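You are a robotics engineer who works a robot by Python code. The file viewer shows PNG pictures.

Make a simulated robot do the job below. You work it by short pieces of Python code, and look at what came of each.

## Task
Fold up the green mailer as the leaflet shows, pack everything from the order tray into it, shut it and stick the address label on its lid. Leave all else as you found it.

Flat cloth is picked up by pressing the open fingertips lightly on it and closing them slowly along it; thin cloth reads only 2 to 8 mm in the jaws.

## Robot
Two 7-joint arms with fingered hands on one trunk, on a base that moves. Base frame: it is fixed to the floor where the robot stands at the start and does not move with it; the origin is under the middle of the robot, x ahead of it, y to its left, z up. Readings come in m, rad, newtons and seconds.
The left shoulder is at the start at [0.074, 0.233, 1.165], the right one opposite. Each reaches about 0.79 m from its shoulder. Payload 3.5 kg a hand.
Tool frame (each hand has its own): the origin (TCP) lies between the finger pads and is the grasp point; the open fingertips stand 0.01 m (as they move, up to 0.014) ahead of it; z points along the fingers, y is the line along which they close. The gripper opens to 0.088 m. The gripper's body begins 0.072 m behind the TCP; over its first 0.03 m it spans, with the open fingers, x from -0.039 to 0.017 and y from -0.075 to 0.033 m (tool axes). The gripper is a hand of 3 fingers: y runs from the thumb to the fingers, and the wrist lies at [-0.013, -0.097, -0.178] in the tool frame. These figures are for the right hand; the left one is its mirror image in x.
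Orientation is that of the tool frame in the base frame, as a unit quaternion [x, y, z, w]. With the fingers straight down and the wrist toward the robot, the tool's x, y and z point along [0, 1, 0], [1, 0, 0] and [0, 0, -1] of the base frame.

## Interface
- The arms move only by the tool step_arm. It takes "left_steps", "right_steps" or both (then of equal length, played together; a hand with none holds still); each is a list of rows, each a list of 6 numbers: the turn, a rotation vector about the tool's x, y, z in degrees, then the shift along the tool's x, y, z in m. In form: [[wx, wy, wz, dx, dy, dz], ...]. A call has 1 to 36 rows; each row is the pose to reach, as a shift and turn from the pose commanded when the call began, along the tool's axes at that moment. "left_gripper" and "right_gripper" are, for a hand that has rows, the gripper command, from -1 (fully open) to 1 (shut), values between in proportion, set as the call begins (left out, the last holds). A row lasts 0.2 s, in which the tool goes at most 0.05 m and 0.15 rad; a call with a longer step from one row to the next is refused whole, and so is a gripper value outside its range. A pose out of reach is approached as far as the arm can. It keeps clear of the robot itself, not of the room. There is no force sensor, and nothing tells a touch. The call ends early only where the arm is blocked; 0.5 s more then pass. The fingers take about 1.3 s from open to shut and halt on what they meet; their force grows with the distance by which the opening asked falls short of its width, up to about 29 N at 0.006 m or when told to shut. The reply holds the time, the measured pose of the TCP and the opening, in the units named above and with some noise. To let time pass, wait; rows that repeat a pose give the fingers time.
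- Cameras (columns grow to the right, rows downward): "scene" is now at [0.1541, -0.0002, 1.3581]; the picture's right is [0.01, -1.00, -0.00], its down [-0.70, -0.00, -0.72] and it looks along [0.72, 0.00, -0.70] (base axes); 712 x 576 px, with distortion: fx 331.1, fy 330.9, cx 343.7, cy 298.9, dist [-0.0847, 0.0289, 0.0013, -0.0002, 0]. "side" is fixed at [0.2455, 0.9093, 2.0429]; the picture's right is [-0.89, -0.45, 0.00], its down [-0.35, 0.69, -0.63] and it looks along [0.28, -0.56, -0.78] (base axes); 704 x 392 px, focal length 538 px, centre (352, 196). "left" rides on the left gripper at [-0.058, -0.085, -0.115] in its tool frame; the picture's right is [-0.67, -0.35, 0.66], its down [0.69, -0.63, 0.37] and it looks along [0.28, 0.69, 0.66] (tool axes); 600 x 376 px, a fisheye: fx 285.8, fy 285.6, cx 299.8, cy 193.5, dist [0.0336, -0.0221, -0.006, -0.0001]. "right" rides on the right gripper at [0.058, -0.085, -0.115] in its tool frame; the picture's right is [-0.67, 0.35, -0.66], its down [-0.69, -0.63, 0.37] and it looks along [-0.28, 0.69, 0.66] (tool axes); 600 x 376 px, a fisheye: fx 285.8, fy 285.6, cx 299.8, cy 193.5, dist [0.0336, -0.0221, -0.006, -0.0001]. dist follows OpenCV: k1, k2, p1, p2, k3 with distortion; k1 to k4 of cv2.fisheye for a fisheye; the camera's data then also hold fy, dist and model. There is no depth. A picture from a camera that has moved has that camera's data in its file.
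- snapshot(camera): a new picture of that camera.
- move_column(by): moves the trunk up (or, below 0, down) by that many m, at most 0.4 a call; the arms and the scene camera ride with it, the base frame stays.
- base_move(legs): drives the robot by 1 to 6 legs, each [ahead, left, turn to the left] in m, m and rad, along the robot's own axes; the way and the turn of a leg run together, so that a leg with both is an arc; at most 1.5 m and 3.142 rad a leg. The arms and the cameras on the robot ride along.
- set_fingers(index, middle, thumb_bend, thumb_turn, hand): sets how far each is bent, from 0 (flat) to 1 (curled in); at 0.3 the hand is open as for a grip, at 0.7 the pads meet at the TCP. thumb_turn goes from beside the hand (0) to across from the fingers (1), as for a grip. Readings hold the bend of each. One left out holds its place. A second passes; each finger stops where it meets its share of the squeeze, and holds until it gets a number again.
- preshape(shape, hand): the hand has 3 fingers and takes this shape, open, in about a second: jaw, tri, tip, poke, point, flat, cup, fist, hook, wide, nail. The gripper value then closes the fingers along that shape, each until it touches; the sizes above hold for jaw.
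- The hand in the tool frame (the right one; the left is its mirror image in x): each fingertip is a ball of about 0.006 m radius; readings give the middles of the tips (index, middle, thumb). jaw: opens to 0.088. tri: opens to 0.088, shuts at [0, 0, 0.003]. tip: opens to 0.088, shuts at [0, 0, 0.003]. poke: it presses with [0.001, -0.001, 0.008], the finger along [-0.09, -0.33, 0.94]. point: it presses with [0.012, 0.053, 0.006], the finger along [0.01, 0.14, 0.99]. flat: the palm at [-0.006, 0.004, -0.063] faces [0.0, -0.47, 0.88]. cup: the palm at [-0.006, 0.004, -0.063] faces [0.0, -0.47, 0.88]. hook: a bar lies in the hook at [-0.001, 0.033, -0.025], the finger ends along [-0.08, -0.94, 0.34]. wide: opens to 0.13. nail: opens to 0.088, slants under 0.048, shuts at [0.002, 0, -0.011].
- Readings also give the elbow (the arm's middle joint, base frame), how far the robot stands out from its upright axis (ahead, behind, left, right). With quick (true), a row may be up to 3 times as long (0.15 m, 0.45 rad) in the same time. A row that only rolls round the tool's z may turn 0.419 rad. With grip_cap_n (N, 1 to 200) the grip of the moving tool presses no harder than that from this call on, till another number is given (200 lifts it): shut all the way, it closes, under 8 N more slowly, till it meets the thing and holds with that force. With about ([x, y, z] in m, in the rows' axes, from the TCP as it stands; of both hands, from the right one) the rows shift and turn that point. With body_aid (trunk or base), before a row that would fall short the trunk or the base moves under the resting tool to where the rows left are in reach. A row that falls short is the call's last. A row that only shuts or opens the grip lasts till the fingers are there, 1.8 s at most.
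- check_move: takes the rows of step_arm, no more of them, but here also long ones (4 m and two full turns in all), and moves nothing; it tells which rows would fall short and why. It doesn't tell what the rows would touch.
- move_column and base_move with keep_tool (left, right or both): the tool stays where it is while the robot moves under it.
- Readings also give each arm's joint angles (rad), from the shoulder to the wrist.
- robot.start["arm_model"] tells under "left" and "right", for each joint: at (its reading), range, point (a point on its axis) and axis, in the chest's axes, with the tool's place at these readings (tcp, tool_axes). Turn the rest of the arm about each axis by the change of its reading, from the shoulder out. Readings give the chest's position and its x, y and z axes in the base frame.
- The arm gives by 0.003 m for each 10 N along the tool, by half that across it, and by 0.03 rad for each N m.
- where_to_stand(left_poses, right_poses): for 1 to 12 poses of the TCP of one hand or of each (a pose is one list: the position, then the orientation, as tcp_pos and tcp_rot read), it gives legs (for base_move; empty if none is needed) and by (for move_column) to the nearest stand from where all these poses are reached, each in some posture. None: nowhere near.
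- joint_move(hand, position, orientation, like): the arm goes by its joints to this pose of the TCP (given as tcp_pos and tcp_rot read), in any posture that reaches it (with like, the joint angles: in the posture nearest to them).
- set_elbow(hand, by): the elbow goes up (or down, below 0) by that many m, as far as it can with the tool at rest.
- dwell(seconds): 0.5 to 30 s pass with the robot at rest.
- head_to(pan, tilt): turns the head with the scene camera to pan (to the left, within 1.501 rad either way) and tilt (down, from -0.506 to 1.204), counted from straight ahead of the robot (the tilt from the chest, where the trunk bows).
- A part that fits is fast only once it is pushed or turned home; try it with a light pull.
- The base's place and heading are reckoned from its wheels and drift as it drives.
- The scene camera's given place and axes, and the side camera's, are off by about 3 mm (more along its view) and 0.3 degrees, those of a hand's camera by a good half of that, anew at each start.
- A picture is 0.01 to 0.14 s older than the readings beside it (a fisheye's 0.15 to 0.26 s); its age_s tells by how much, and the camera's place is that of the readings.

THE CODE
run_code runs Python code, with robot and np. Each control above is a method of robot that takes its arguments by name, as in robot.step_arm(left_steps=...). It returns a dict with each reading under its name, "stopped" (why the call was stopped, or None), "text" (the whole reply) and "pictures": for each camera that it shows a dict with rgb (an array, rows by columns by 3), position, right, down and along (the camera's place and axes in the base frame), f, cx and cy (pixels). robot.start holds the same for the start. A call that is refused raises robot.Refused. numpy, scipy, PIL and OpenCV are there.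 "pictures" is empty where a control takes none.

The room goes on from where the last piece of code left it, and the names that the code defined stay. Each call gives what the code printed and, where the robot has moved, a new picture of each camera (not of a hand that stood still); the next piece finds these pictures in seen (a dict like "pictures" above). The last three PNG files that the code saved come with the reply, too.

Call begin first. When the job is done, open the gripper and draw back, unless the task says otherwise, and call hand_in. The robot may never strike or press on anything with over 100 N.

Request:
begin()

```text
The code runs in /workdir/runs/start0.
time: 0.0
left_tcp_pos: [0.4431, 0.1405, 1.1474]
left_tcp_rot: [0.706, 0.708, 0.0, 0.0]
left_grip_width: 0.0877
left_shape: jaw
left_bend: [0.3, 0.3, 0.3, 0.97]
left_fingertips: [[-0.005, 0.0483, 0.0029], [0.0091, 0.0506, 0.0029], [0.0001, -0.0497, 0.0017]]
left_joint angles: [1.831, 1.222, -1.035, 2.178, 2.091, -1.99, 2.026]
left_elbow: [0.2831, 0.4281, 1.2653]
right_tcp_pos: [0.3984, -0.2686, 1.0964]
right_tcp_rot: [0.707, 0.707, -0.001, 0.0]
right_grip_width: 0.0873
right_shape: jaw
right_bend: [0.3, 0.3, 0.3, 0.97]
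right_fingertips: [[0.0042, 0.0492, 0.0022], [-0.0093, 0.05, 0.003], [0.0, -0.05, 0.0005]]
right_joint angles: [0.949, 1.6, -0.262, 2.407, 2.026, -1.854, 1.682]
right_elbow: [0.1647, -0.5227, 1.1946]
trunk travel left (down, up): [-0.225, 0.23]
robot x, y, heading: [-0.0007, 0.0046, 0.003]
stands out: [0.507, 0.23, 0.492, 0.586]
chest position: [0.0154, -0.0006, 1.1476]
chest axes: [[0.9898, 0.0001, -0.1424], [0.0, 1.0, 0.0005], [0.1424, -0.0005, 0.9898]]
head pan, tilt: [0.005, 0.627]
at 0 s; pictures: scene, right, left, side
```

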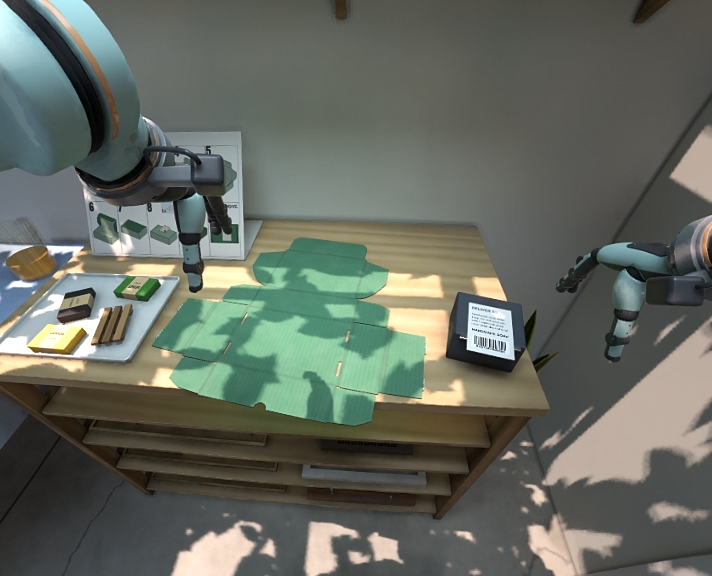

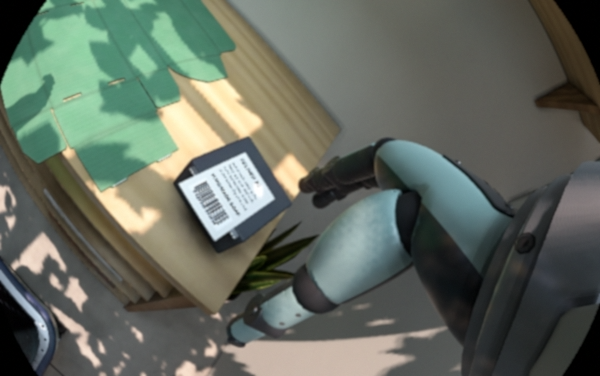

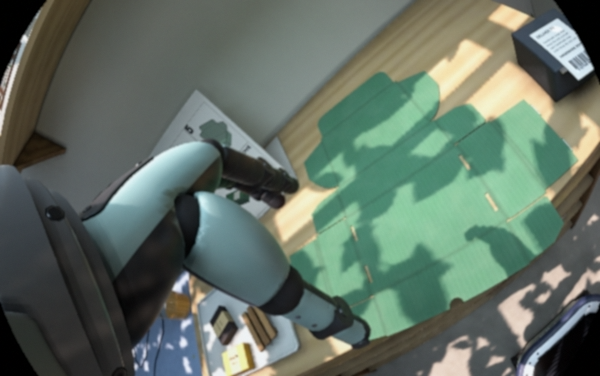

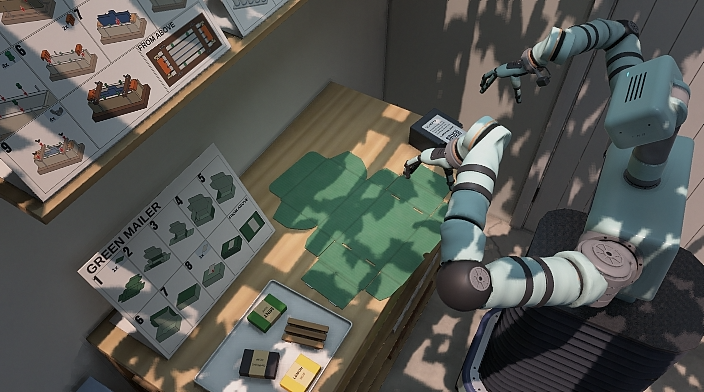

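```python
import pprint, cv2, os, time
from PIL import Image
s=robot.start
print(s.keys())
for k,v in s.items():
    if k not in('pictures','text'): print(k, v)
for k,p in s['pictures'].items():
    print(k,{a:(b if a!='rgb' else b.shape) for a,b in p.items()})
print(os.getcwd(), os.listdir('.'))
im=s['pictures']['side']['rgb']
Image.fromarray(im[130:392,60:380]).resize((1280,1048),Image.LANCZOS).save('a.png')
im=s['pictures']['scene']['rgb']
Image.fromarray(im[200:450,0:560]).resize((1680,750),Image.LANCZOS).save('b.png')
```

```text
dict_keys(['stopped', 'text', 'time', 'left_tcp_pos', 'left_tcp_rot', 'left_grip_width', 'left_shape', 'left_bend', 'left_fingertips', 'left_joint angles', 'left_elbow', 'right_tcp_pos', 'right_tcp_rot', 'right_grip_width', 'right_shape', 'right_bend', 'right_fingertips', 'right_joint angles', 'right_elbow', 'trunk travel left (down, up)', 'robot x, y, heading', 'stands out', 'chest position', 'chest axes', 'head pan, tilt', 'pictures', 'arm_model'])
stopped None
time 0.0
left_tcp_pos [0.4431, 0.1405, 1.1474]
left_tcp_rot [0.706, 0.708, 0.0, 0.0]
left_grip_width 0.0877
left_shape jaw
left_bend [0.3, 0.3, 0.3, 0.97]
left_fingertips [[-0.005, 0.0483, 0.0029], [0.0091, 0.0506, 0.0029], [0.0001, -0.0497, 0.0017]]
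left_joint angles [1.831, 1.222, -1.035, 2.178, 2.091, -1.99, 2.026]
left_elbow [0.2831, 0.4281, 1.2653]
right_tcp_pos [0.3984, -0.2686, 1.0964]
right_tcp_rot [0.707, 0.707, -0.001, 0.0]
right_grip_width 0.0873
right_shape jaw
right_bend [0.3, 0.3, 0.3, 0.97]
right_fingertips [[0.0042, 0.0492, 0.0022], [-0.0093, 0.05, 0.003], [0.0, -0.05, 0.0005]]
right_joint angles [0.949, 1.6, -0.262, 2.407, 2.026, -1.854, 1.682]
right_elbow [0.1647, -0.5227, 1.1946]
trunk travel left (down, up) [-0.225, 0.23]
robot x, y, heading [-0.0007, 0.0046, 0.003]
stands out [0.507, 0.23, 0.492, 0.586]
chest position [0.0154, -0.0006, 1.1476]
chest axes [[0.9898, 0.0001, -0.1424], [0.0, 1.0, 0.0005], [0.1424, -0.0005, 0.9898]]
head pan, tilt [0.005, 0.627]
arm_model {'left': {'at': [1.83137, 1.22173, -1.03533, 2.17765, 2.09056, -1.9895, 2.02615], 'range': [[-1.15192, 2.96706], [-0.40143, 2.56563], [-2.56563, 2.56563], [0.03491, 2.51327], [-2.86234, 2.86234], [-2.86234, 2.86234], [-3.00197, 3.00197]], 'point': [[0.0368, 0.1736, 0.0008], [0.056, 0.2336, 0.0247], [0.1087, 0.2982, 0.0596], [0.2469, 0.4289, 0.1549], [0.2788, 0.345, 0.1886], [0.2986, 0.1548, 0.2238], [0.3377, 0.1548, 0.185]], 'axis': [[0.0007, -0.9555, -0.295], [-0.2601, -0.2851, 0.9225], [-0.583, -0.7152, -0.3854], [0.6164, -0.0804, -0.7833], [-0.1022, 0.9782, -0.1808], [-0.9031, 0.3799, -0.2005], [-0.7102, 0.0, 0.704]], 'slides': [False, False, False, False, False, False, False], 'tcp': [0.4201, 0.1421, 0.0617], 'tool_axes': [[-0.0009, 1.0, -0.0008], [0.9897, 0.001, 0.1435], [0.1435, -0.0007, -0.9897]]}, 'right': {'at': [0.94981, 1.60099, -0.26267, 2.40733, 2.02633, -1.85267, 1.6832], 'range': [[-1.15192, 2.96706], [-0.40143, 2.56563], [-2.56563, 2.56563], [0.03491, 2.51327], [-2.86234, 2.86234], [-2.86234, 2.86234], [-3.00197, 3.00197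]], 'point': [[0.0368, -0.1724, 0.001], [0.053, -0.2374, 0.009], [0.0725, -0.3247, 0.0214], [0.1402, -0.521, 0.0676], [0.1929, -0.453, 0.1099], [0.2611, -0.2802, 0.1673], [0.3002, -0.2802, 0.1286]], 'axis': [[-0.0008, -0.9552, 0.296], [-0.5798, -0.2407, -0.7784], [0.2163, -0.9666, 0.1378], [-0.6081, -0.023, 0.7935], [0.3512, 0.8887, 0.2949], [0.9609, 0.0971, 0.2591], [0.7104, -0.0004, -0.7038]], 'slides': [False, False, False, False, False, False, False], 'tcp': [0.3826, -0.2676, 0.0052], 'tool_axes': [[0.0002, 1.0, -0.0004], [0.9896, -0.0001, 0.1437], [0.1437, -0.0005, -0.9896]]}}
scene {'position': array([ 1.5410e-01, -2.0000e-04,  1.3581e+00]), 'right': array([ 0.0051, -1.    , -0.0012]), 'down': array([-0.6953, -0.0026, -0.7187]), 'along': array([ 0.7187,  0.0045, -0.6953]), 'f': 331.1, 'cx': 343.7, 'cy': 298.9, 'fy': 330.9, 'dist': array([-0.0847,  0.0289,  0.0013, -0.0002,  0.    ]), 'model': 'radial', 'age_s': 0.043, 'rgb': (576, 712, 3)}
right {'position': array([ 0.3134, -0.2104,  1.212 ]), 'right': array([ 0.3494, -0.6705,  0.6545]), 'down': array([-0.6298, -0.6853, -0.3658]), 'along': array([ 0.6937, -0.2844, -0.6618]), 'f': 285.8, 'cx': 299.8, 'cy': 193.5, 'fy': 285.6, 'dist': array([ 0.0336, -0.0221, -0.006 , -0.0001]), 'model': 'fisheye', 'age_s': 0.2, 'rgb': (376, 600, 3)}
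left {'position': array([0.3588, 0.0816, 1.261 ]), 'right': array([-0.347 , -0.6713, -0.6549]), 'down': array([-0.6319,  0.6833, -0.3658]), 'along': array([ 0.693 ,  0.287 , -0.6613]), 'f': 285.8, 'cx': 299.8, 'cy': 193.5, 'fy': 285.6, 'dist': array([ 0.0336, -0.0221, -0.006 , -0.0001]), 'model': 'fisheye', 'age_s': 0.189, 'rgb': (376, 600, 3)}
side {'position': array([0.2455, 0.9093, 2.0429]), 'right': array([-0.8932, -0.4497,  0.    ]), 'down': array([-0.3488,  0.6929, -0.6311]), 'along': array([ 0.2838, -0.5637, -0.7757]), 'f': 538.5, 'cx': 352.0, 'cy': 196.0, 'age_s': 0.027, 'rgb': (392, 704, 3)}
/workdir/runs/start0 ['now.json', '.link', '.new', '.mark', '.shown', 'printed.txt', 'pics']
at 0 s; pictures: a.png, b.png
```

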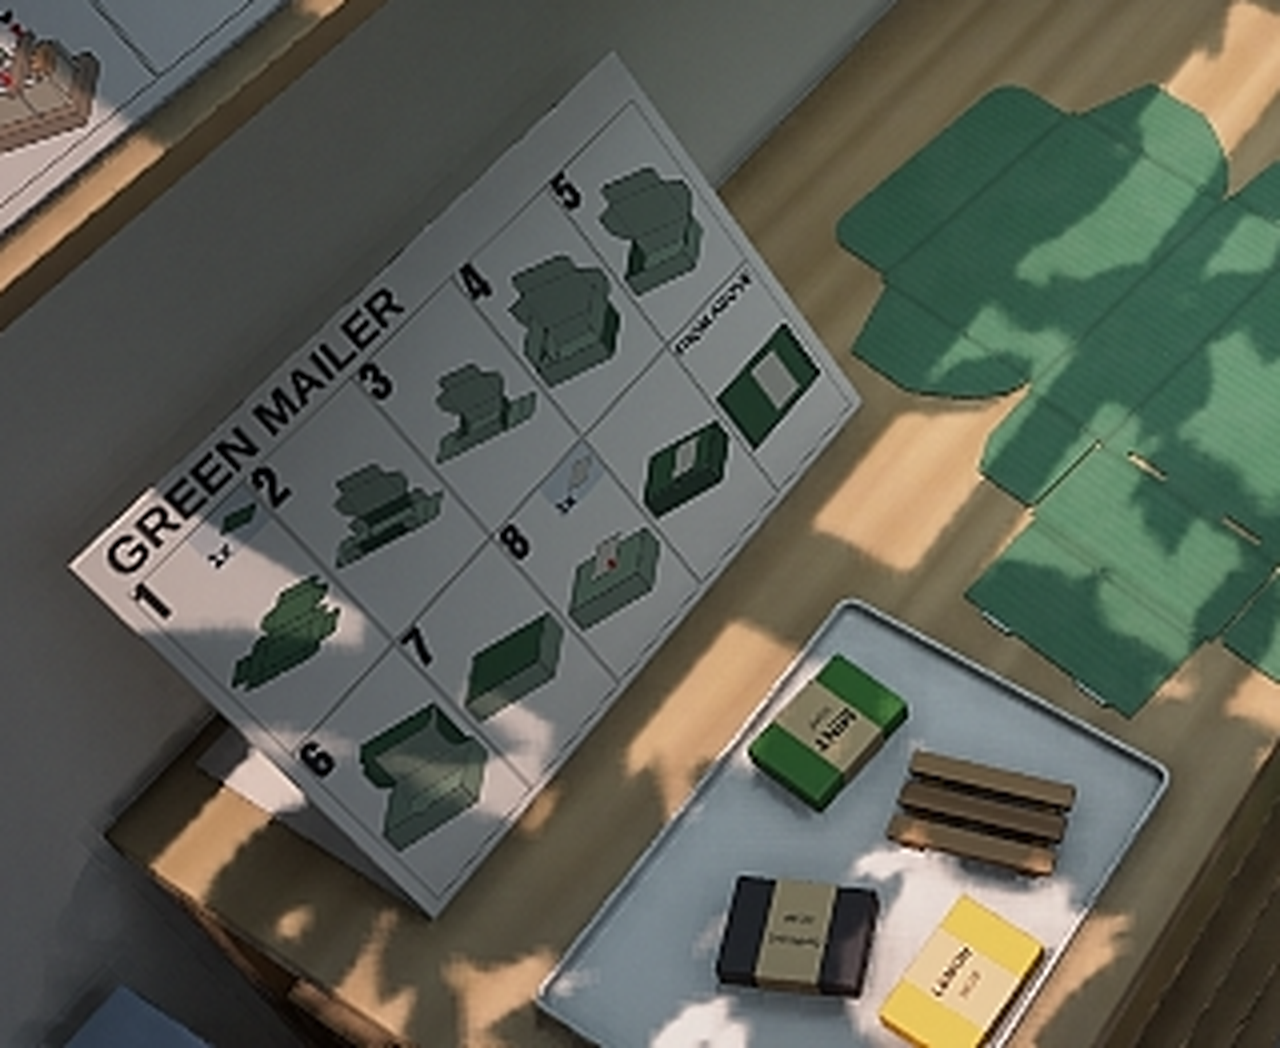

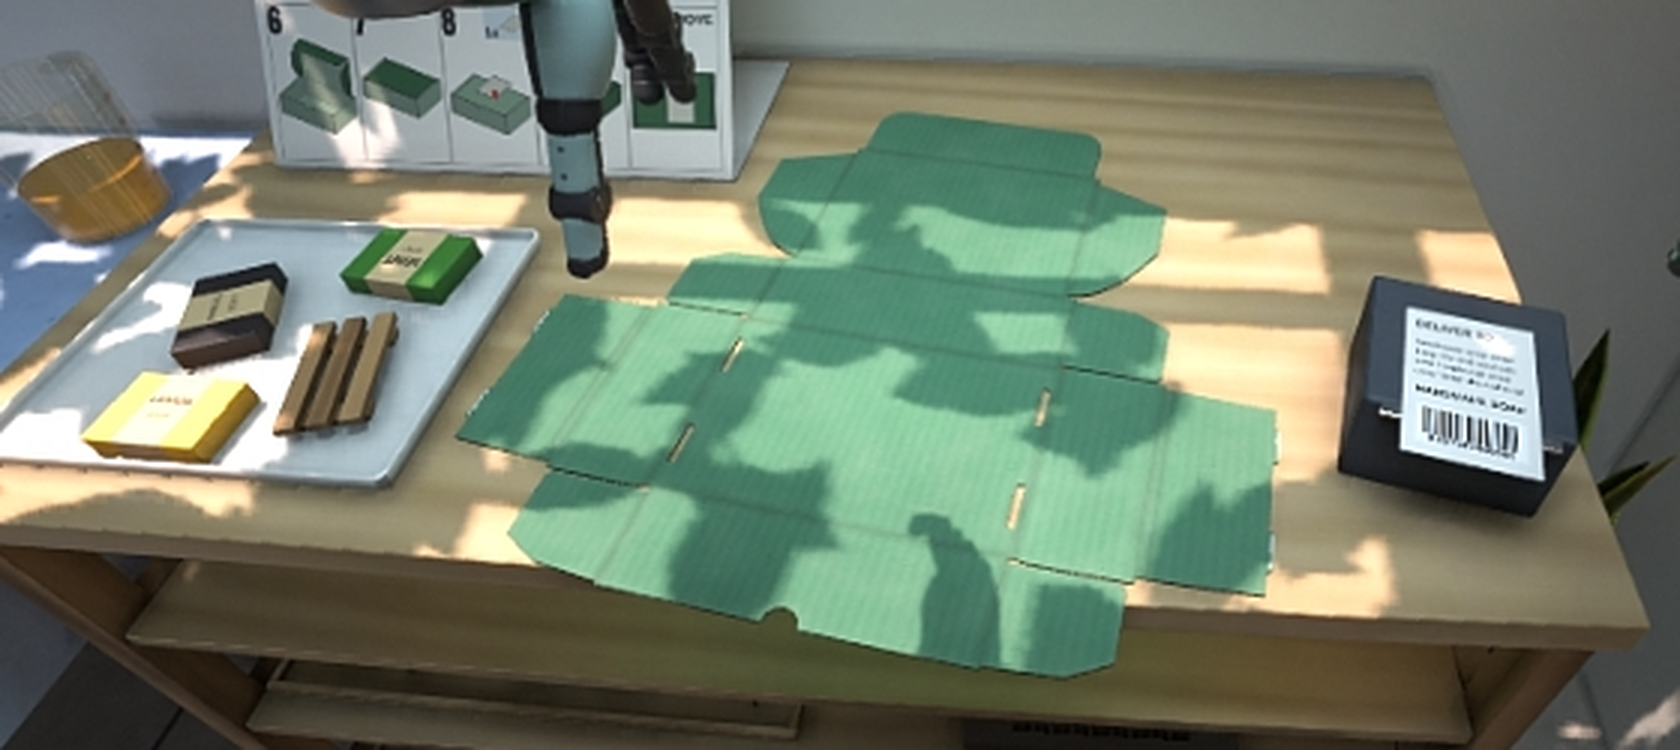

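```python
lib = r'''
import numpy as np, cv2, time
from PIL import Image, ImageDraw
from scipy.spatial.transform import Rotation as Rot, Slerp
np.set_printoptions(precision=4,suppress=True,linewidth=160)
A=lambda *a: np.array(a[0] if len(a)==1 else a,float)
def unit(v): v=np.array(v,float); return v/np.linalg.norm(v)
def camR(p):
    R=np.stack([p['right'],p['down'],p['along']],1).astype(float)
    u,s,vt=np.linalg.svd(R); return u@vt
def camK(p): return np.array([[p['f'],0,p['cx']],[0,p.get('fy',p['f']),p['cy']],[0,0,1.]])
def proj(p,X):
    X=np.array(X,float); one=X.ndim==1; X=X.reshape(-1,3)
    c=(X-p['position'])@camR(p)
    m=p.get('model'); K=camK(p)
    if m=='fisheye':
        r=np.hypot(c[:,0],c[:,1])+1e-12; th=np.arctan2(r,c[:,2]); k=p['dist']
        td=th*(1+k[0]*th**2+k[1]*th**4+k[2]*th**6+k[3]*th**8)
        x=c[:,0]/r*td;y=c[:,1]/r*td
        bad=th>1.45
    else:
        z=np.maximum(c[:,2],1e-6); x=c[:,0]/z;y=c[:,1]/z; bad=(c[:,2]<1e-3)|(x*x+y*y>4)
        if m=='radial':
            k1,k2,p1,p2,k3=p['dist']; r2=x*x+y*y; f=1+k1*r2+k2*r2**2+k3*r2**3
            x,y=x*f+2*p1*x*y+p2*(r2+2*x*x), y*f+p1*(r2+2*y*y)+2*p2*x*y
    uv=np.stack([K[0,0]*x+K[0,2],K[1,1]*y+K[1,2]],1); uv[bad]=-1e4
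    return uv[0] if one else uv
def ray(p,uv):
    uv=np.array(uv,float); K=camK(p); m=p.get('model')
    x=(uv[0]-K[0,2])/K[0,0]; y=(uv[1]-K[1,2])/K[1,1]
    if m=='fisheye':
        td=np.hypot(x,y)+1e-12; th=td;k=p['dist']
        for i in range(30): th=td/(1+k[0]*th**2+k[1]*th**4+k[2]*th**6+k[3]*th**8)
        d=A(x/td*np.sin(th),y/td*np.sin(th),np.cos(th))
    elif m=='radial':
        q=cv2.undistortPointsIter(uv.reshape(1,1,2),K,np.array(p['dist'],float),None,None,(3,50,1e-9))[0,0]; d=A(q[0],q[1],1)
    else: d=A(x,y,1)
    return camR(p)@unit(d)
def onz(p,uv,z):
    d=ray(p,uv); return p['position']+d*(z-p['position'][2])/d[2]
def onplane(p,uv,P0,n):
    d=ray(p,uv); return p['position']+d*np.dot(A(P0)-p['position'],n)/np.dot(d,n)
def tri(*obs):
    M=np.zeros((3,3));b=np.zeros(3)
    for p,uv in obs:
        d=ray(p,uv);Q=np.eye(3)-np.outer(d,d);M+=Q;b+=Q@p['position']
    X=np.linalg.solve(M,b)
    return X,[round(float(np.linalg.norm(proj(p,X)-A(uv))),1) for p,uv in obs]
def crop(p,box,k,name,pts=None,lines=None,gain=1.0,grid=True):
    x0,y0,x1,y1=box
    a=p['rgb'][y0:y1,x0:x1]
    if gain!=1: a=np.clip(255*(a/255.)**(1/gain),0,255).astype(np.uint8)
    im=Image.fromarray(a).resize((int(a.shape[1]*k),int(a.shape[0]*k)),Image.BICUBIC)
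    d=ImageDraw.Draw(im)
    T=lambda u:((u[0]-x0+.5)*k,(u[1]-y0+.5)*k)
    if grid:
        st=10 if k>=5 else 20 if k>=2.5 else 50
        for x in range((x0//st+1)*st,x1,st):
            X=T((x,0))[0]; d.line([X,0,X,6],fill=(255,255,0)); d.text((X-8,7),str(x),fill=(255,255,0))
        for y in range((y0//st+1)*st,y1,st):
            Y=T((0,y))[1]; d.line([0,Y,6,Y],fill=(255,255,0)); d.text((8,Y-5),str(y),fill=(255,255,0))
    if pts is not None:
        for u in proj(p,np.array(pts).reshape(-1,3)):
            X,Y=T(u); d.ellipse([X-3,Y-3,X+3,Y+3],outline=(255,0,0))
    if lines is not None:
        for L in lines:
            L=np.array(L,float); Q=np.concatenate([np.linspace(L[i],L[i+1],8) for i in range(len(L)-1)])
            U=proj(p,Q)
            if (U>-5000).all(): d.line([T(u) for u in U],fill=(255,0,255),width=1)
    if name: im.save(name)
    return im
def ortho(p,xr,yr,z,res,name,gain=1.0,lines=None,st=0.02):
    xs=np.arange(xr[1],xr[0],-res); ys=np.arange(yr[1],yr[0],-res)
    Y,X=np.meshgrid(ys,xs); P=np.stack([X,Y,np.full_like(X,z)],-1).reshape(-1,3)
    uv=proj(p,P).reshape(len(xs),len(ys),2).astype(np.float32)
    a=cv2.remap(p['rgb'],uv[...,0],uv[...,1],cv2.INTER_CUBIC)
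    if gain!=1: a=np.clip(255*(a/255.)**(1/gain),0,255).astype(np.uint8)
    im=Image.fromarray(a); d=ImageDraw.Draw(im)
    for x in np.arange(np.ceil(xr[0]/st)*st,xr[1],st):
        v=(xr[1]-x)/res; d.line([0,v,8,v],fill=(255,0,0)); d.text((10,v-5),'%.2f'%x,fill=(255,0,0))
    for y in np.arange(np.ceil(yr[0]/st)*st,yr[1],st):
        u=(yr[1]-y)/res; d.line([u,0,u,8],fill=(255,0,0)); d.text((u-10,10),'%.2f'%y,fill=(255,0,0))
    if lines is not None:
        for L in lines: d.line([((yr[1]-q[1])/res,(xr[1]-q[0])/res) for q in L],fill=(255,0,255))
    if name: im.save(name)
    return im
def view(p,target,up,fov,size,name,gain=1.0,pts=None,lines=None):
    z=unit(A(target)-p['position']); x=unit(np.cross(z,up)); y=np.cross(z,x)
    W,H=size; f=W/2/np.tan(np.radians(fov)/2)
    u,v=np.meshgrid(np.arange(W)-W/2,np.arange(H)-H/2)
    P=p['position']+(u[...,None]*x+v[...,None]*y+f*z).reshape(-1,3)/f
    uv=proj(p,P).reshape(H,W,2).astype(np.float32)
    a=cv2.remap(p['rgb'],uv[...,0],uv[...,1],cv2.INTER_CUBIC)
    if gain!=1: a=np.clip(255*(a/255.)**(1/gain),0,255).astype(np.uint8)
    q=dict(position=p['position'],right=x,down=y,along=z,f=f,cx=W/2,cy=H/2,rgb=a)
    if name: crop(q,(0,0,W,H),1,name,pts=pts,lines=lines)
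    return q
'''
open('/workdir/lib1.py','w').write(lib); exec(lib)
P0=robot.start['pictures']
sc,sd,lf,rt=P0['scene'],P0['side'],P0['left'],P0['right']
# table far right corner, blank's corners
print(tri((sc,(477,226)),(sd,(332,81)),(rt,(342,130))))
print(tri((sc,(549,409)),(rt,(217,314))))
print(tri((sc,(188.5,298)),(sd,(60+965/4,130+598/4))))
print(tri((sc,(152,345.5)),(sd,(60+1130/4,130+716/4))))
print(tri((sc,(425,336)),(lf,(525,100)),(rt,(178,148))))
print(tri((sc,(421.5,398)),(lf,(578,162)),(rt,(100,191))))
```

```text
(array([ 0.9713, -0.3787,  0.8575]), [0.8, 0.6, 0.6])
(array([ 0.4175, -0.3485,  0.8438]), [0.4, 0.5])
(array([0.6718, 0.3475, 0.8582]), [0.3, 0.3])
(array([0.54  , 0.3746, 0.8587]), [0.4, 0.3])
(array([ 0.5636, -0.1562,  0.8618]), [0.5, 0.4, 0.4])
(array([ 0.4346, -0.1283,  0.8562]), [0.4, 0.2, 0.5])
at 0 s; pictures: none, as the robot has not moved
```

```python
lib2 = r'''
S={'r':None}
def upd(r):
    S['r']=r
    if r.get('stopped'): print('STOPPED:',r['stopped'])
    return r
def rd(k): return S['r'][k]
def pose(h):
    r=S['r']; return A(r[h+'_tcp_pos']),Rot.from_quat(r[h+'_tcp_rot']).as_matrix()
CMD={}
def sync(h=None):
    for k in ([h] if h else ['left','right']): CMD[k]=pose(k)
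def RZY(z,y):
    z=unit(z); y=A(y); y=unit(y-z*np.dot(y,z)); return np.stack([np.cross(y,z),y,z],1)
def Rz(a): return Rot.from_euler('z',a,degrees=True).as_matrix()
def Rax(ax,a): return Rot.from_rotvec(unit(ax)*np.radians(a)).as_matrix()
DOWN=RZY([0,0,-1],[1,0,0])
def quat(R): return Rot.from_matrix(R).as_quat().tolist()
def rowsof(h,poses,base=None):
    p0,R0=base or CMD[h]
    return [list(map(float,np.r_[np.degrees(Rot.from_matrix(R0.T@R).as_rotvec()),R0.T@(A(p)-p0)])) for p,R in poses]
def interp(a,b,n):
    sl=Slerp([0,1],Rot.from_matrix([a[1],b[1]]))
    return [(a[0]+(A(b[0])-a[0])*t,sl(t).as_matrix()) for t in np.arange(1,n+1)/n]
def nsteps(a,b,v,w):
    return max(1,int(np.ceil(np.linalg.norm(A(b[0])-a[0])/v-1e-6)),int(np.ceil(Rot.from_matrix(a[1].T@b[1]).magnitude()/w-1e-6)))
def path(h,wps,v=0.03,w=0.12,start=None):
    cur=start or CMD[h]; out=[]
    for p,R in wps:
        b=(cur[0] if p is None else A(p), cur[1] if R is None else R)
        out+=interp(cur,b,nsteps(cur,b,v,w)); cur=b
    return out
def err(h):
    p,R=pose(h); return p-CMD[h][0], np.degrees(Rot.from_matrix(R@CMD[h][1].T).as_rotvec())
def play(left=None,right=None,lg=None,rg=None,verbose=True,**kw):
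    T={k:list(v) for k,v in (('left',left),('right',right)) if v is not None}
    n=max(len(v) for v in T.values())
    for v in T.values(): v+= [v[-1]]*(n-len(v))
    i=0; ok=True
    while i<n:
        a=dict(kw)
        for h,v in T.items(): a[h+'_steps']=rowsof(h,v[i:i+36])
        if i==0:
            if lg is not None: a['left_gripper']=lg
            if rg is not None: a['right_gripper']=rg
        r=upd(robot.step_arm(**a))
        for h,v in T.items(): CMD[h]=(A(v[min(i+36,n)-1][0]),v[min(i+36,n)-1][1])
        if r.get('stopped'):
            print(r['text'][:600]); ok=False
            for h in T: sync(h)
            break
        i+=36
    if verbose:
        for h in T:
            e=err(h); print(h,'at',pose(h)[0],'err mm',(e[0]*1000).round(1),'deg',e[1].round(1),'w',rd(h+'_grip_width'))
    return ok
def go(h,p=None,R=None,g=None,v=0.03,w=0.12,**kw): return via(h,[(p,R)],g,v,w,**kw)
def via(h,wps,g=None,v=0.03,w=0.12,**kw):
    P=path(h,wps,v,w)
    return play(**{h:P,('lg' if h=='left' else 'rg'):g},**kw)
def rel(h,d,**kw): return go(h,CMD[h][0]+A(d),**kw)
def chk(h,wps,start=None):
    P=[(A(p),R) for p,R in wps]
    r=robot.check_move(**{h+'_steps':rowsof(h,P)})
    return r['text']
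def snap(c):
    r=robot.snapshot(camera=c); return r['pictures'][c]
def tips(h):
    p,R=pose(h); return p+A(rd(h+'_fingertips'))@R.T
def jm(h,p,R,like=None):
    kw={} if like is None else dict(like=list(map(float,like)))
    r=upd(robot.joint_move(hand=h,position=list(map(float,p)),orientation=quat(R),**kw)); sync(h); print(h,pose(h)[0],rd(h+'_joint angles')); return r
def camtool(h):
    s=1 if h=='right' else -1
    return A(s*0.058,-0.085,-0.115), unit([-s*0.28,0.69,0.66])
'''
open('/workdir/lib2.py','w').write(lib2); exec(lib2)
upd(robot.start); sync()
print(tri((sc,(246,259)),(sd,(60+860/4,130+402/4))))
print(tri((sc,(92,255)),(sd,(60+435/4,130+918/4))))
print(tri((sc,(241,132)),(sd,(60+612/4,130+54/4)),(lf,(197,91))))
ortho(sc,(0.34,1.0),(-0.42,0.72),0.858,0.0008,'a.png')
ortho(sd,(0.34,1.0),(-0.42,0.72),0.858,0.0008,'b.png',gain=1.3)
```

```text
(array([0.811 , 0.2484, 0.8592]), [0.5, 0.4])
(array([0.8319, 0.6657, 0.8632]), [0.5, 0.5])
(array([0.9572, 0.2406, 1.1166]), [1.2, 0.2, 1.1])
at 0 s; pictures: a.png, b.png
```

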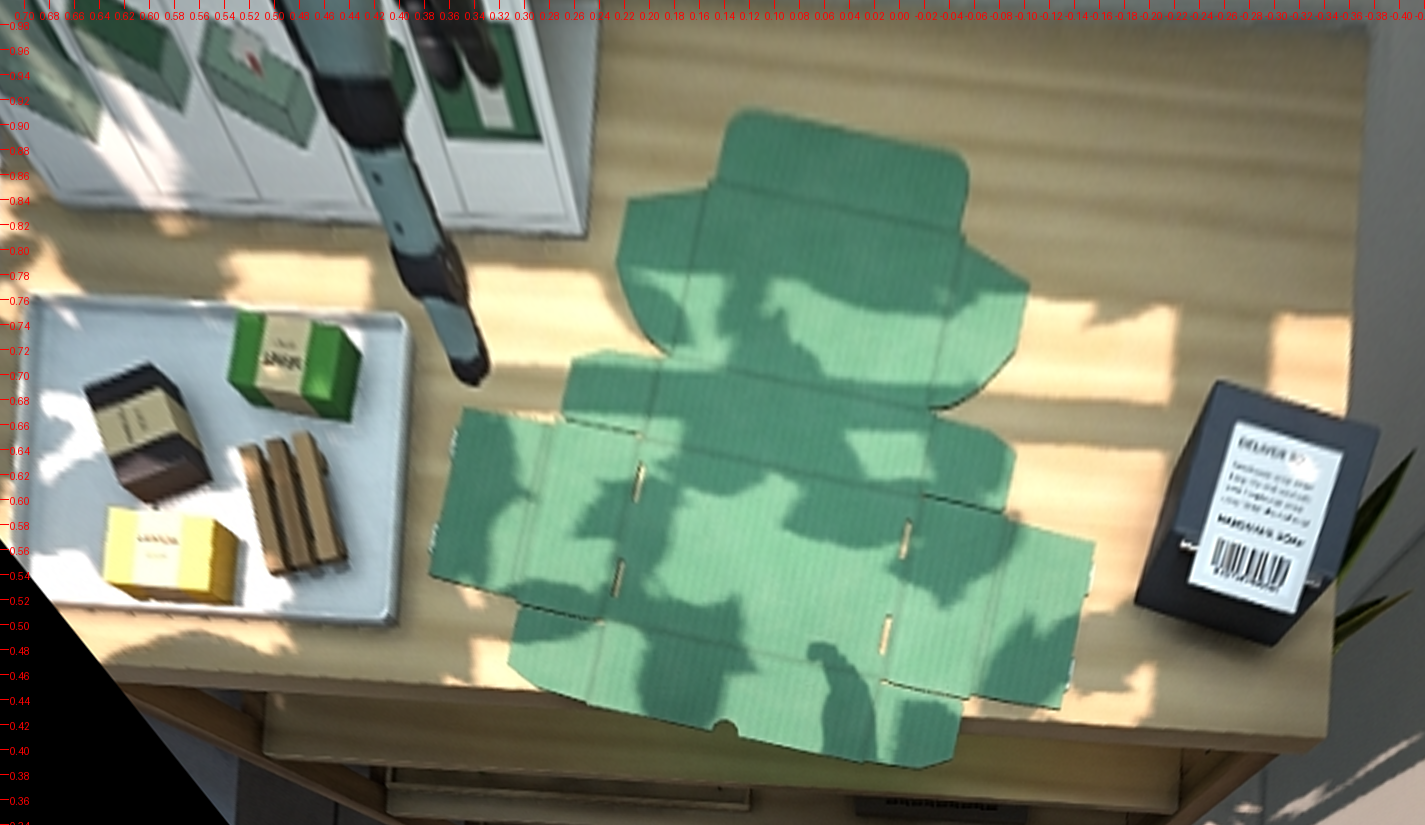

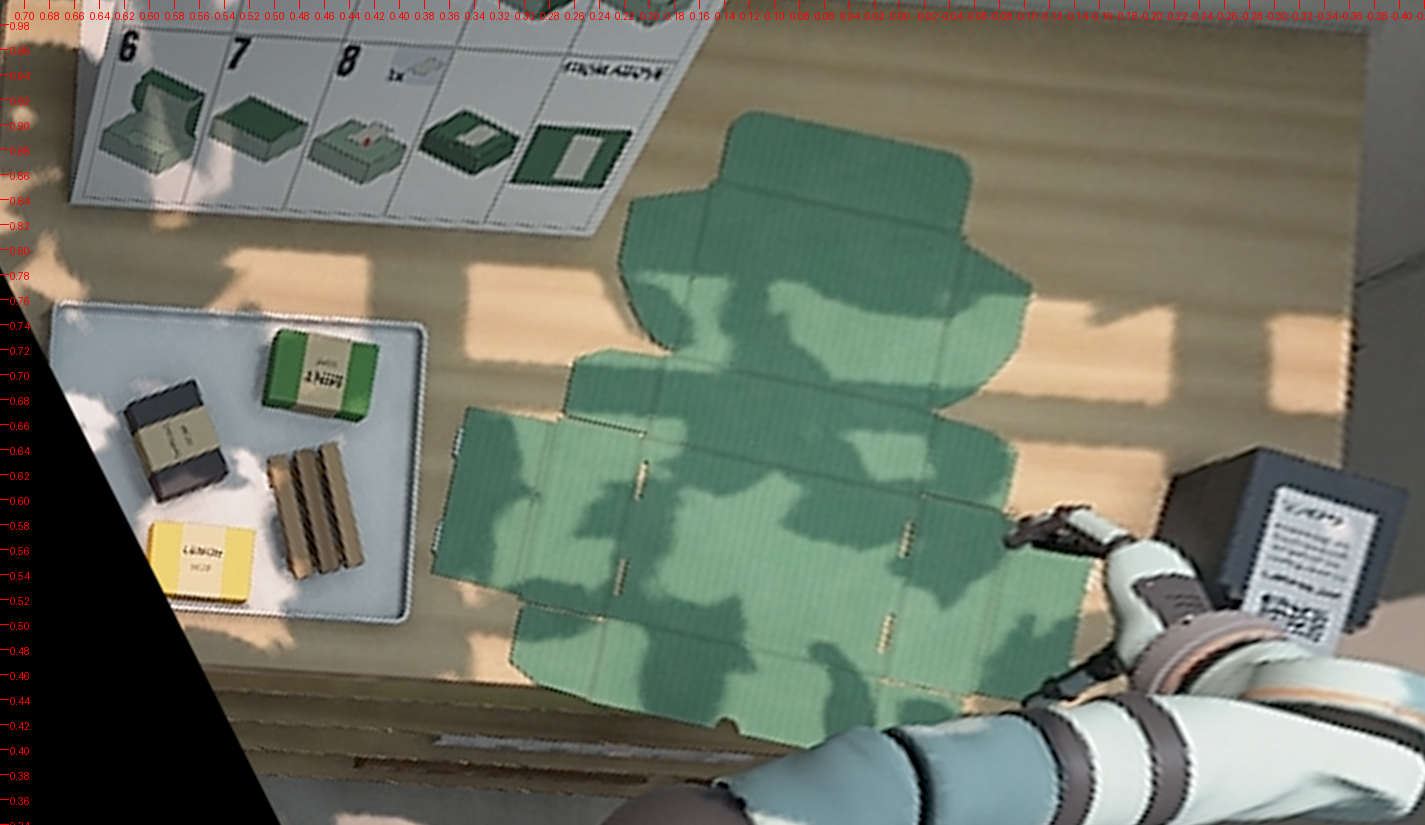

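```python
R=Rz(25)@Rax([0,1,0],-10)@DOWN
print(chk('left',[(A(0.68,0.58,1.05),R)]))
go('left',A(0.55,0.45,1.10),R)
go('left',A(0.68,0.58,1.05),R)
p=snap('left')
Lc=A(0.894,0.455,0.99)
view(p,Lc,[0,0,1],80,(1400,1100),'a.png');
```

```text
every row is in reach
left fingertips at the last pose, as now bent (base frame): [[0.725, 0.596, 1.057], [0.721, 0.61, 1.057], [0.635, 0.56, 1.041]]
left at [0.5499 0.4497 1.1016] err mm [-0.1 -0.3  1.6] deg [ 0.   0.1 -0.1] w 0.0877
left at [0.6773 0.5804 1.0521] err mm [-2.7  0.4  2.1] deg [-0.1  0.2 -0.1] w 0.0877
at 6 s; pictures: scene, left, side, a.png
```

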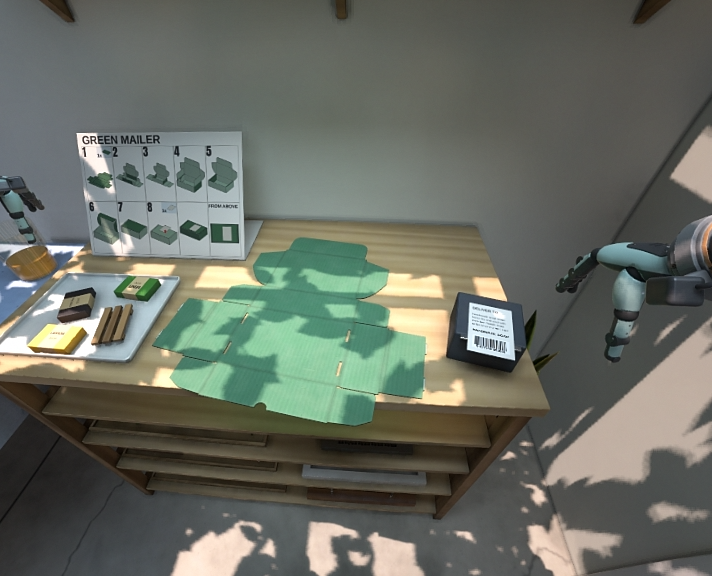

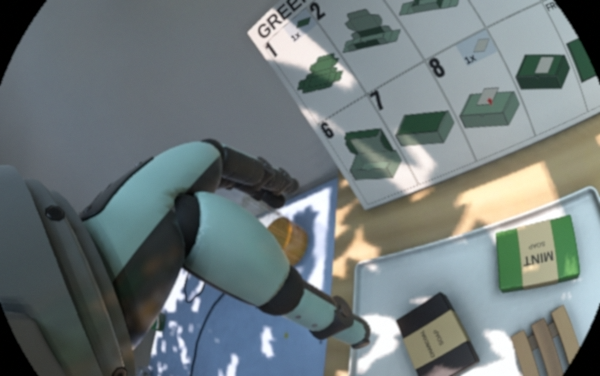

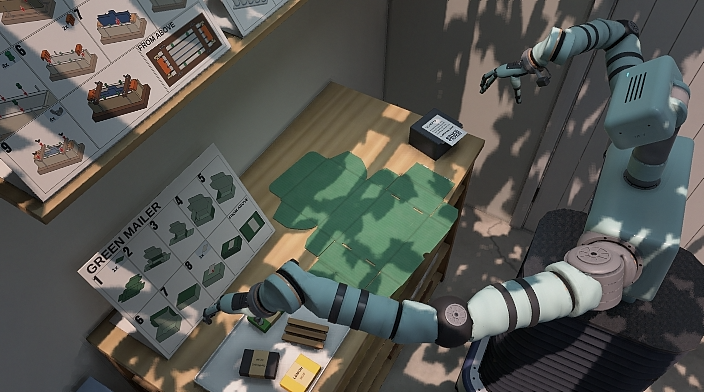

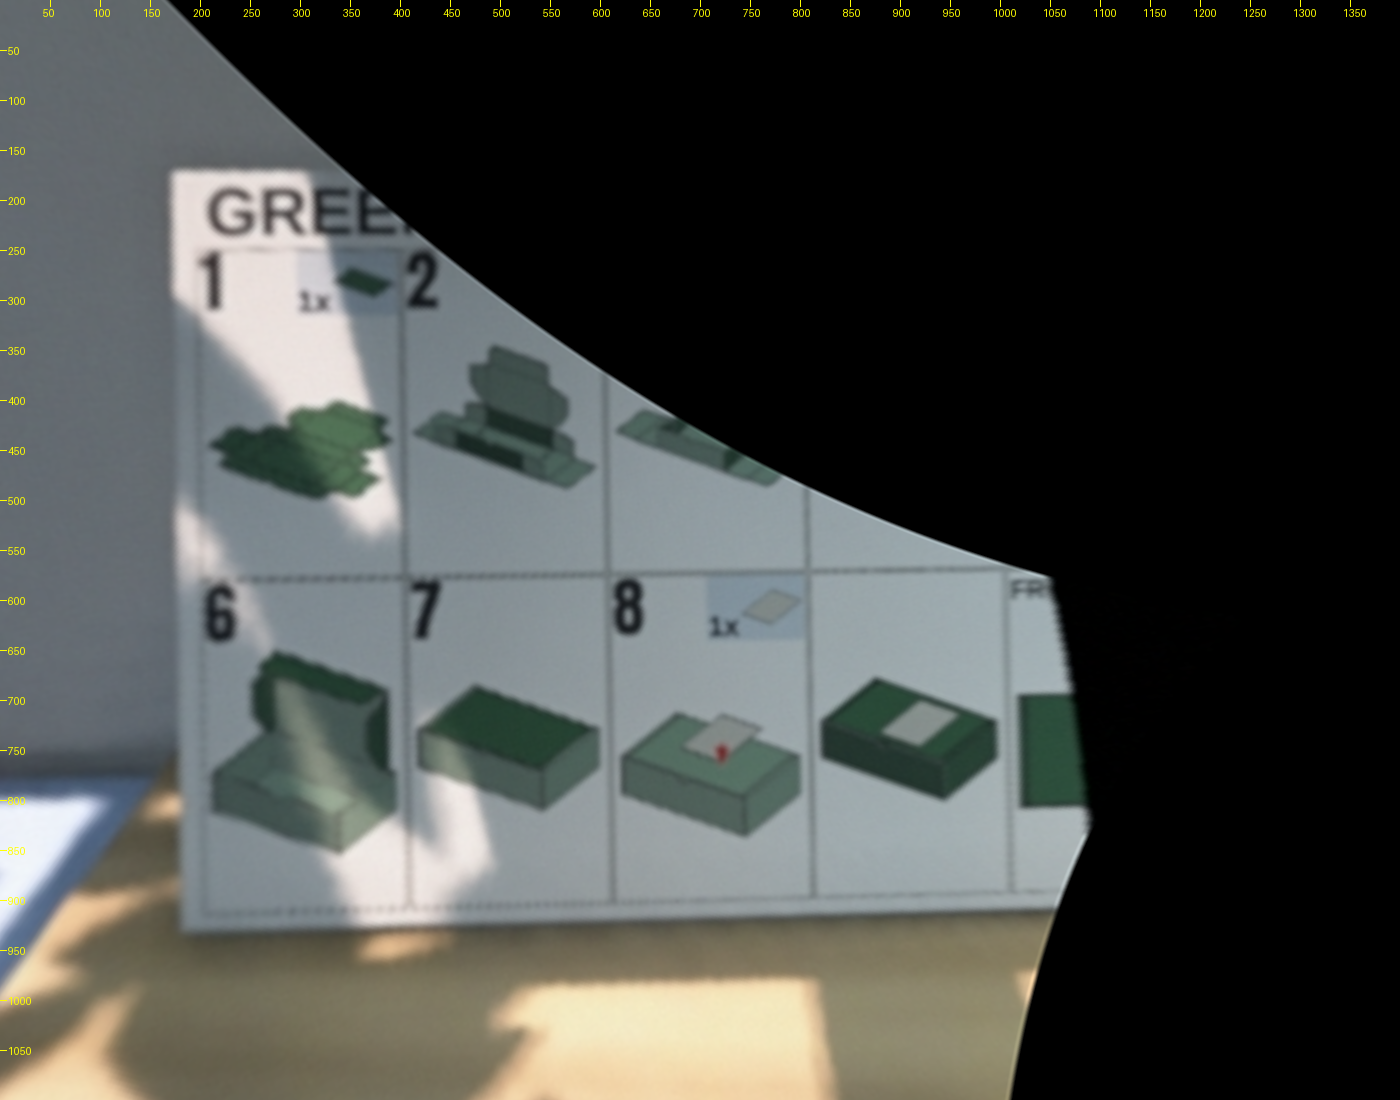

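```python
pl_tray1=p; sc0=seen['scene']; sd0=seen['side']
R=Rz(12)@Rax([0,1,0],-28)@DOWN
print(chk('left',[(A(0.78,0.50,1.09),R)]))
go('left',A(0.78,0.50,1.09),R)
robot.dwell(seconds=0.5)
p=snap('left')
view(p,A(0.92,0.43,1.04),[0,0,1],75,(1600,800),'a.png',gain=1.3);
```

```text
every row is in reach
left fingertips at the last pose, as now bent (base frame): [[0.823, 0.505, 1.112], [0.822, 0.519, 1.112], [0.736, 0.491, 1.067]]
left at [0.781  0.4999 1.0896] err mm [ 1.  -0.1 -0.4] deg [ 0.   0.2 -0. ] w 0.0877
at 8 s; pictures: scene, left, side, a.png
```

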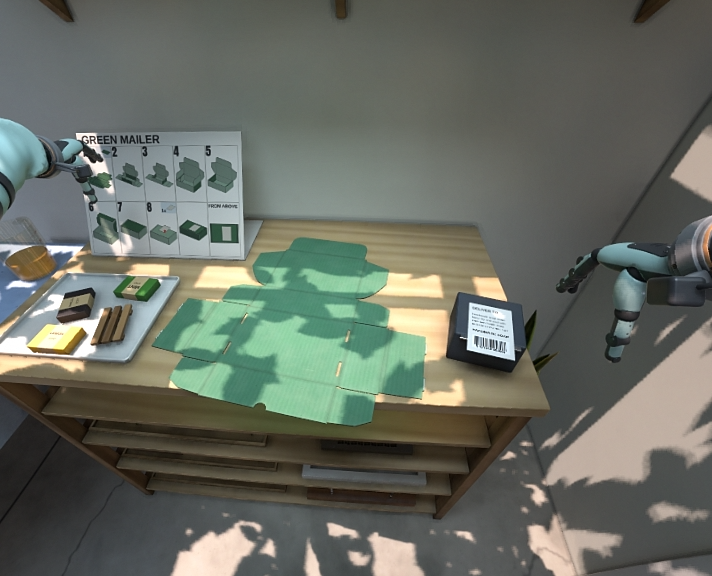

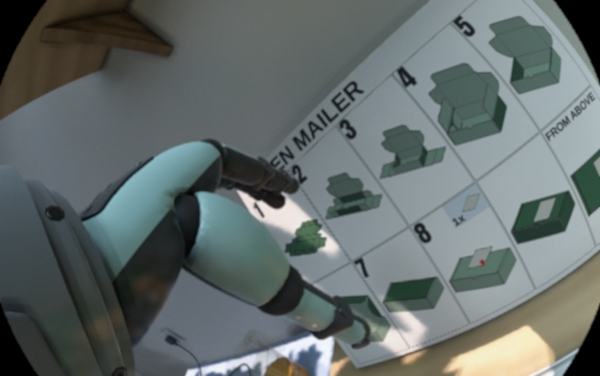

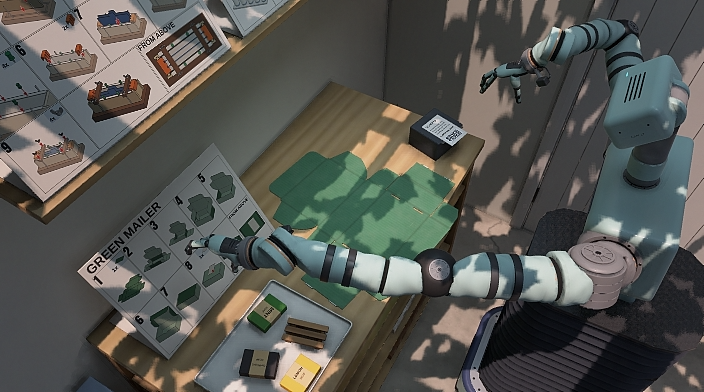

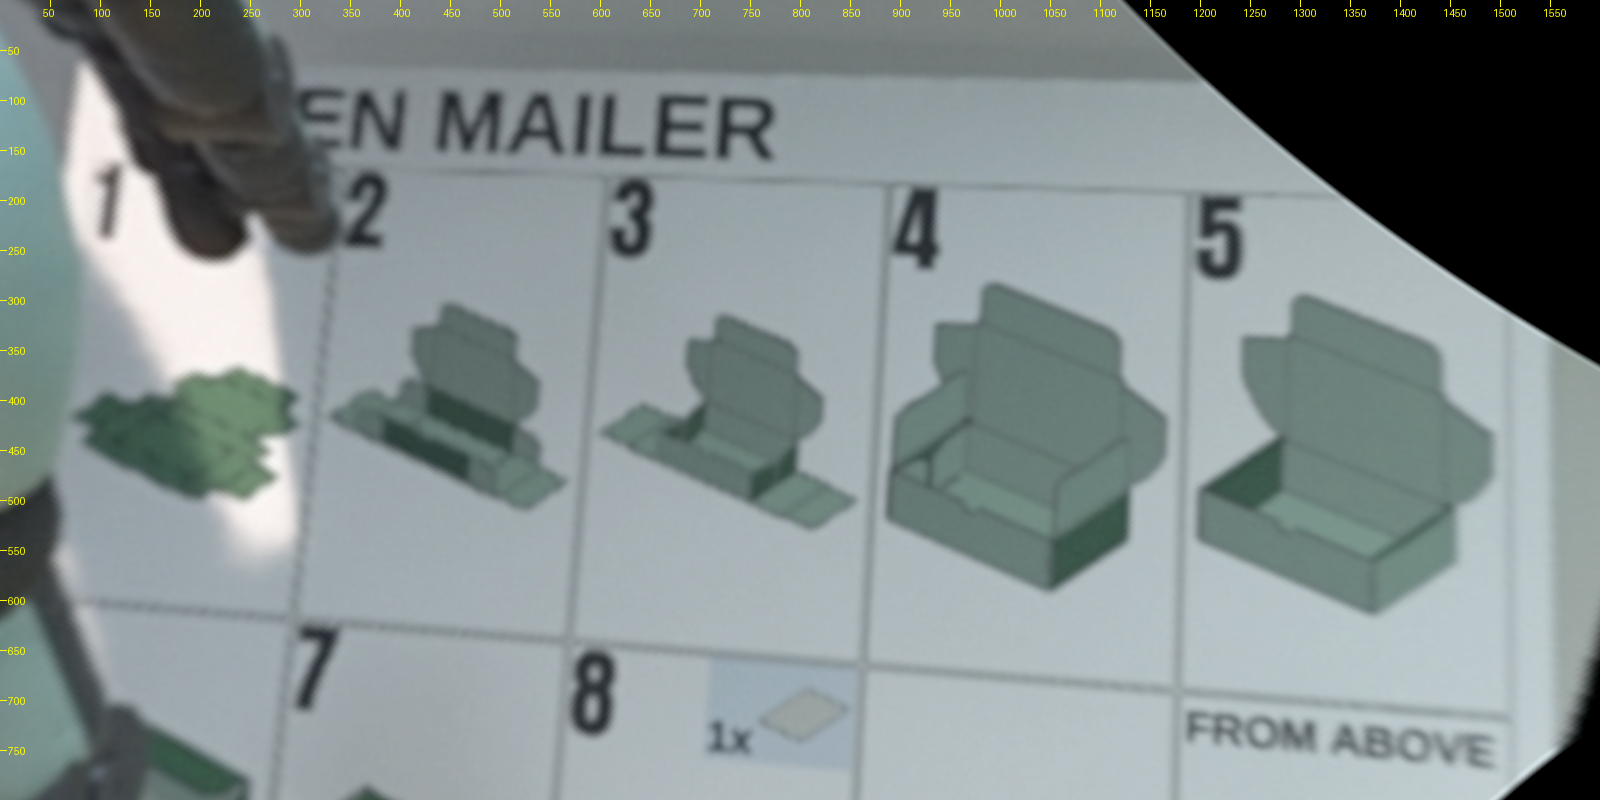

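```python
view(p,A(0.86,0.31,0.93),[0,0,1],50,(1000,700),'c.png',gain=1.3);
go('left',A(0.62,0.42,1.08),DOWN)
go('left',A(0.60,0.33,0.96),DOWN)
robot.dwell(seconds=0.5)
pL1=snap('left')
go('right',A(0.47,-0.36,1.02),DOWN)
robot.dwell(seconds=0.5)
pR1=snap('right')
view(pR1,A(0.54,-0.25,0.92),[0,0,1],60,(1000,800),'a.png',gain=1.3);
ortho(pL1,(0.42,0.76),(0.1,0.42),0.858,0.0003,'b.png');
```

```text
left at [0.6185 0.4215 1.0831] err mm [-1.5  1.5  3.1] deg [ 0. -0. -0.] w 0.0877
left at [0.5973 0.3319 0.961 ] err mm [-2.7  1.9  1. ] deg [-0.1  0.1  0. ] w 0.0877
right at [ 0.4688 -0.3591  1.0204] err mm [-1.2  0.9  0.4] deg [-0.1  0.1  0. ] w 0.0874
at 15 s; pictures: scene, right, left, side, c.png, a.png, b.png
```

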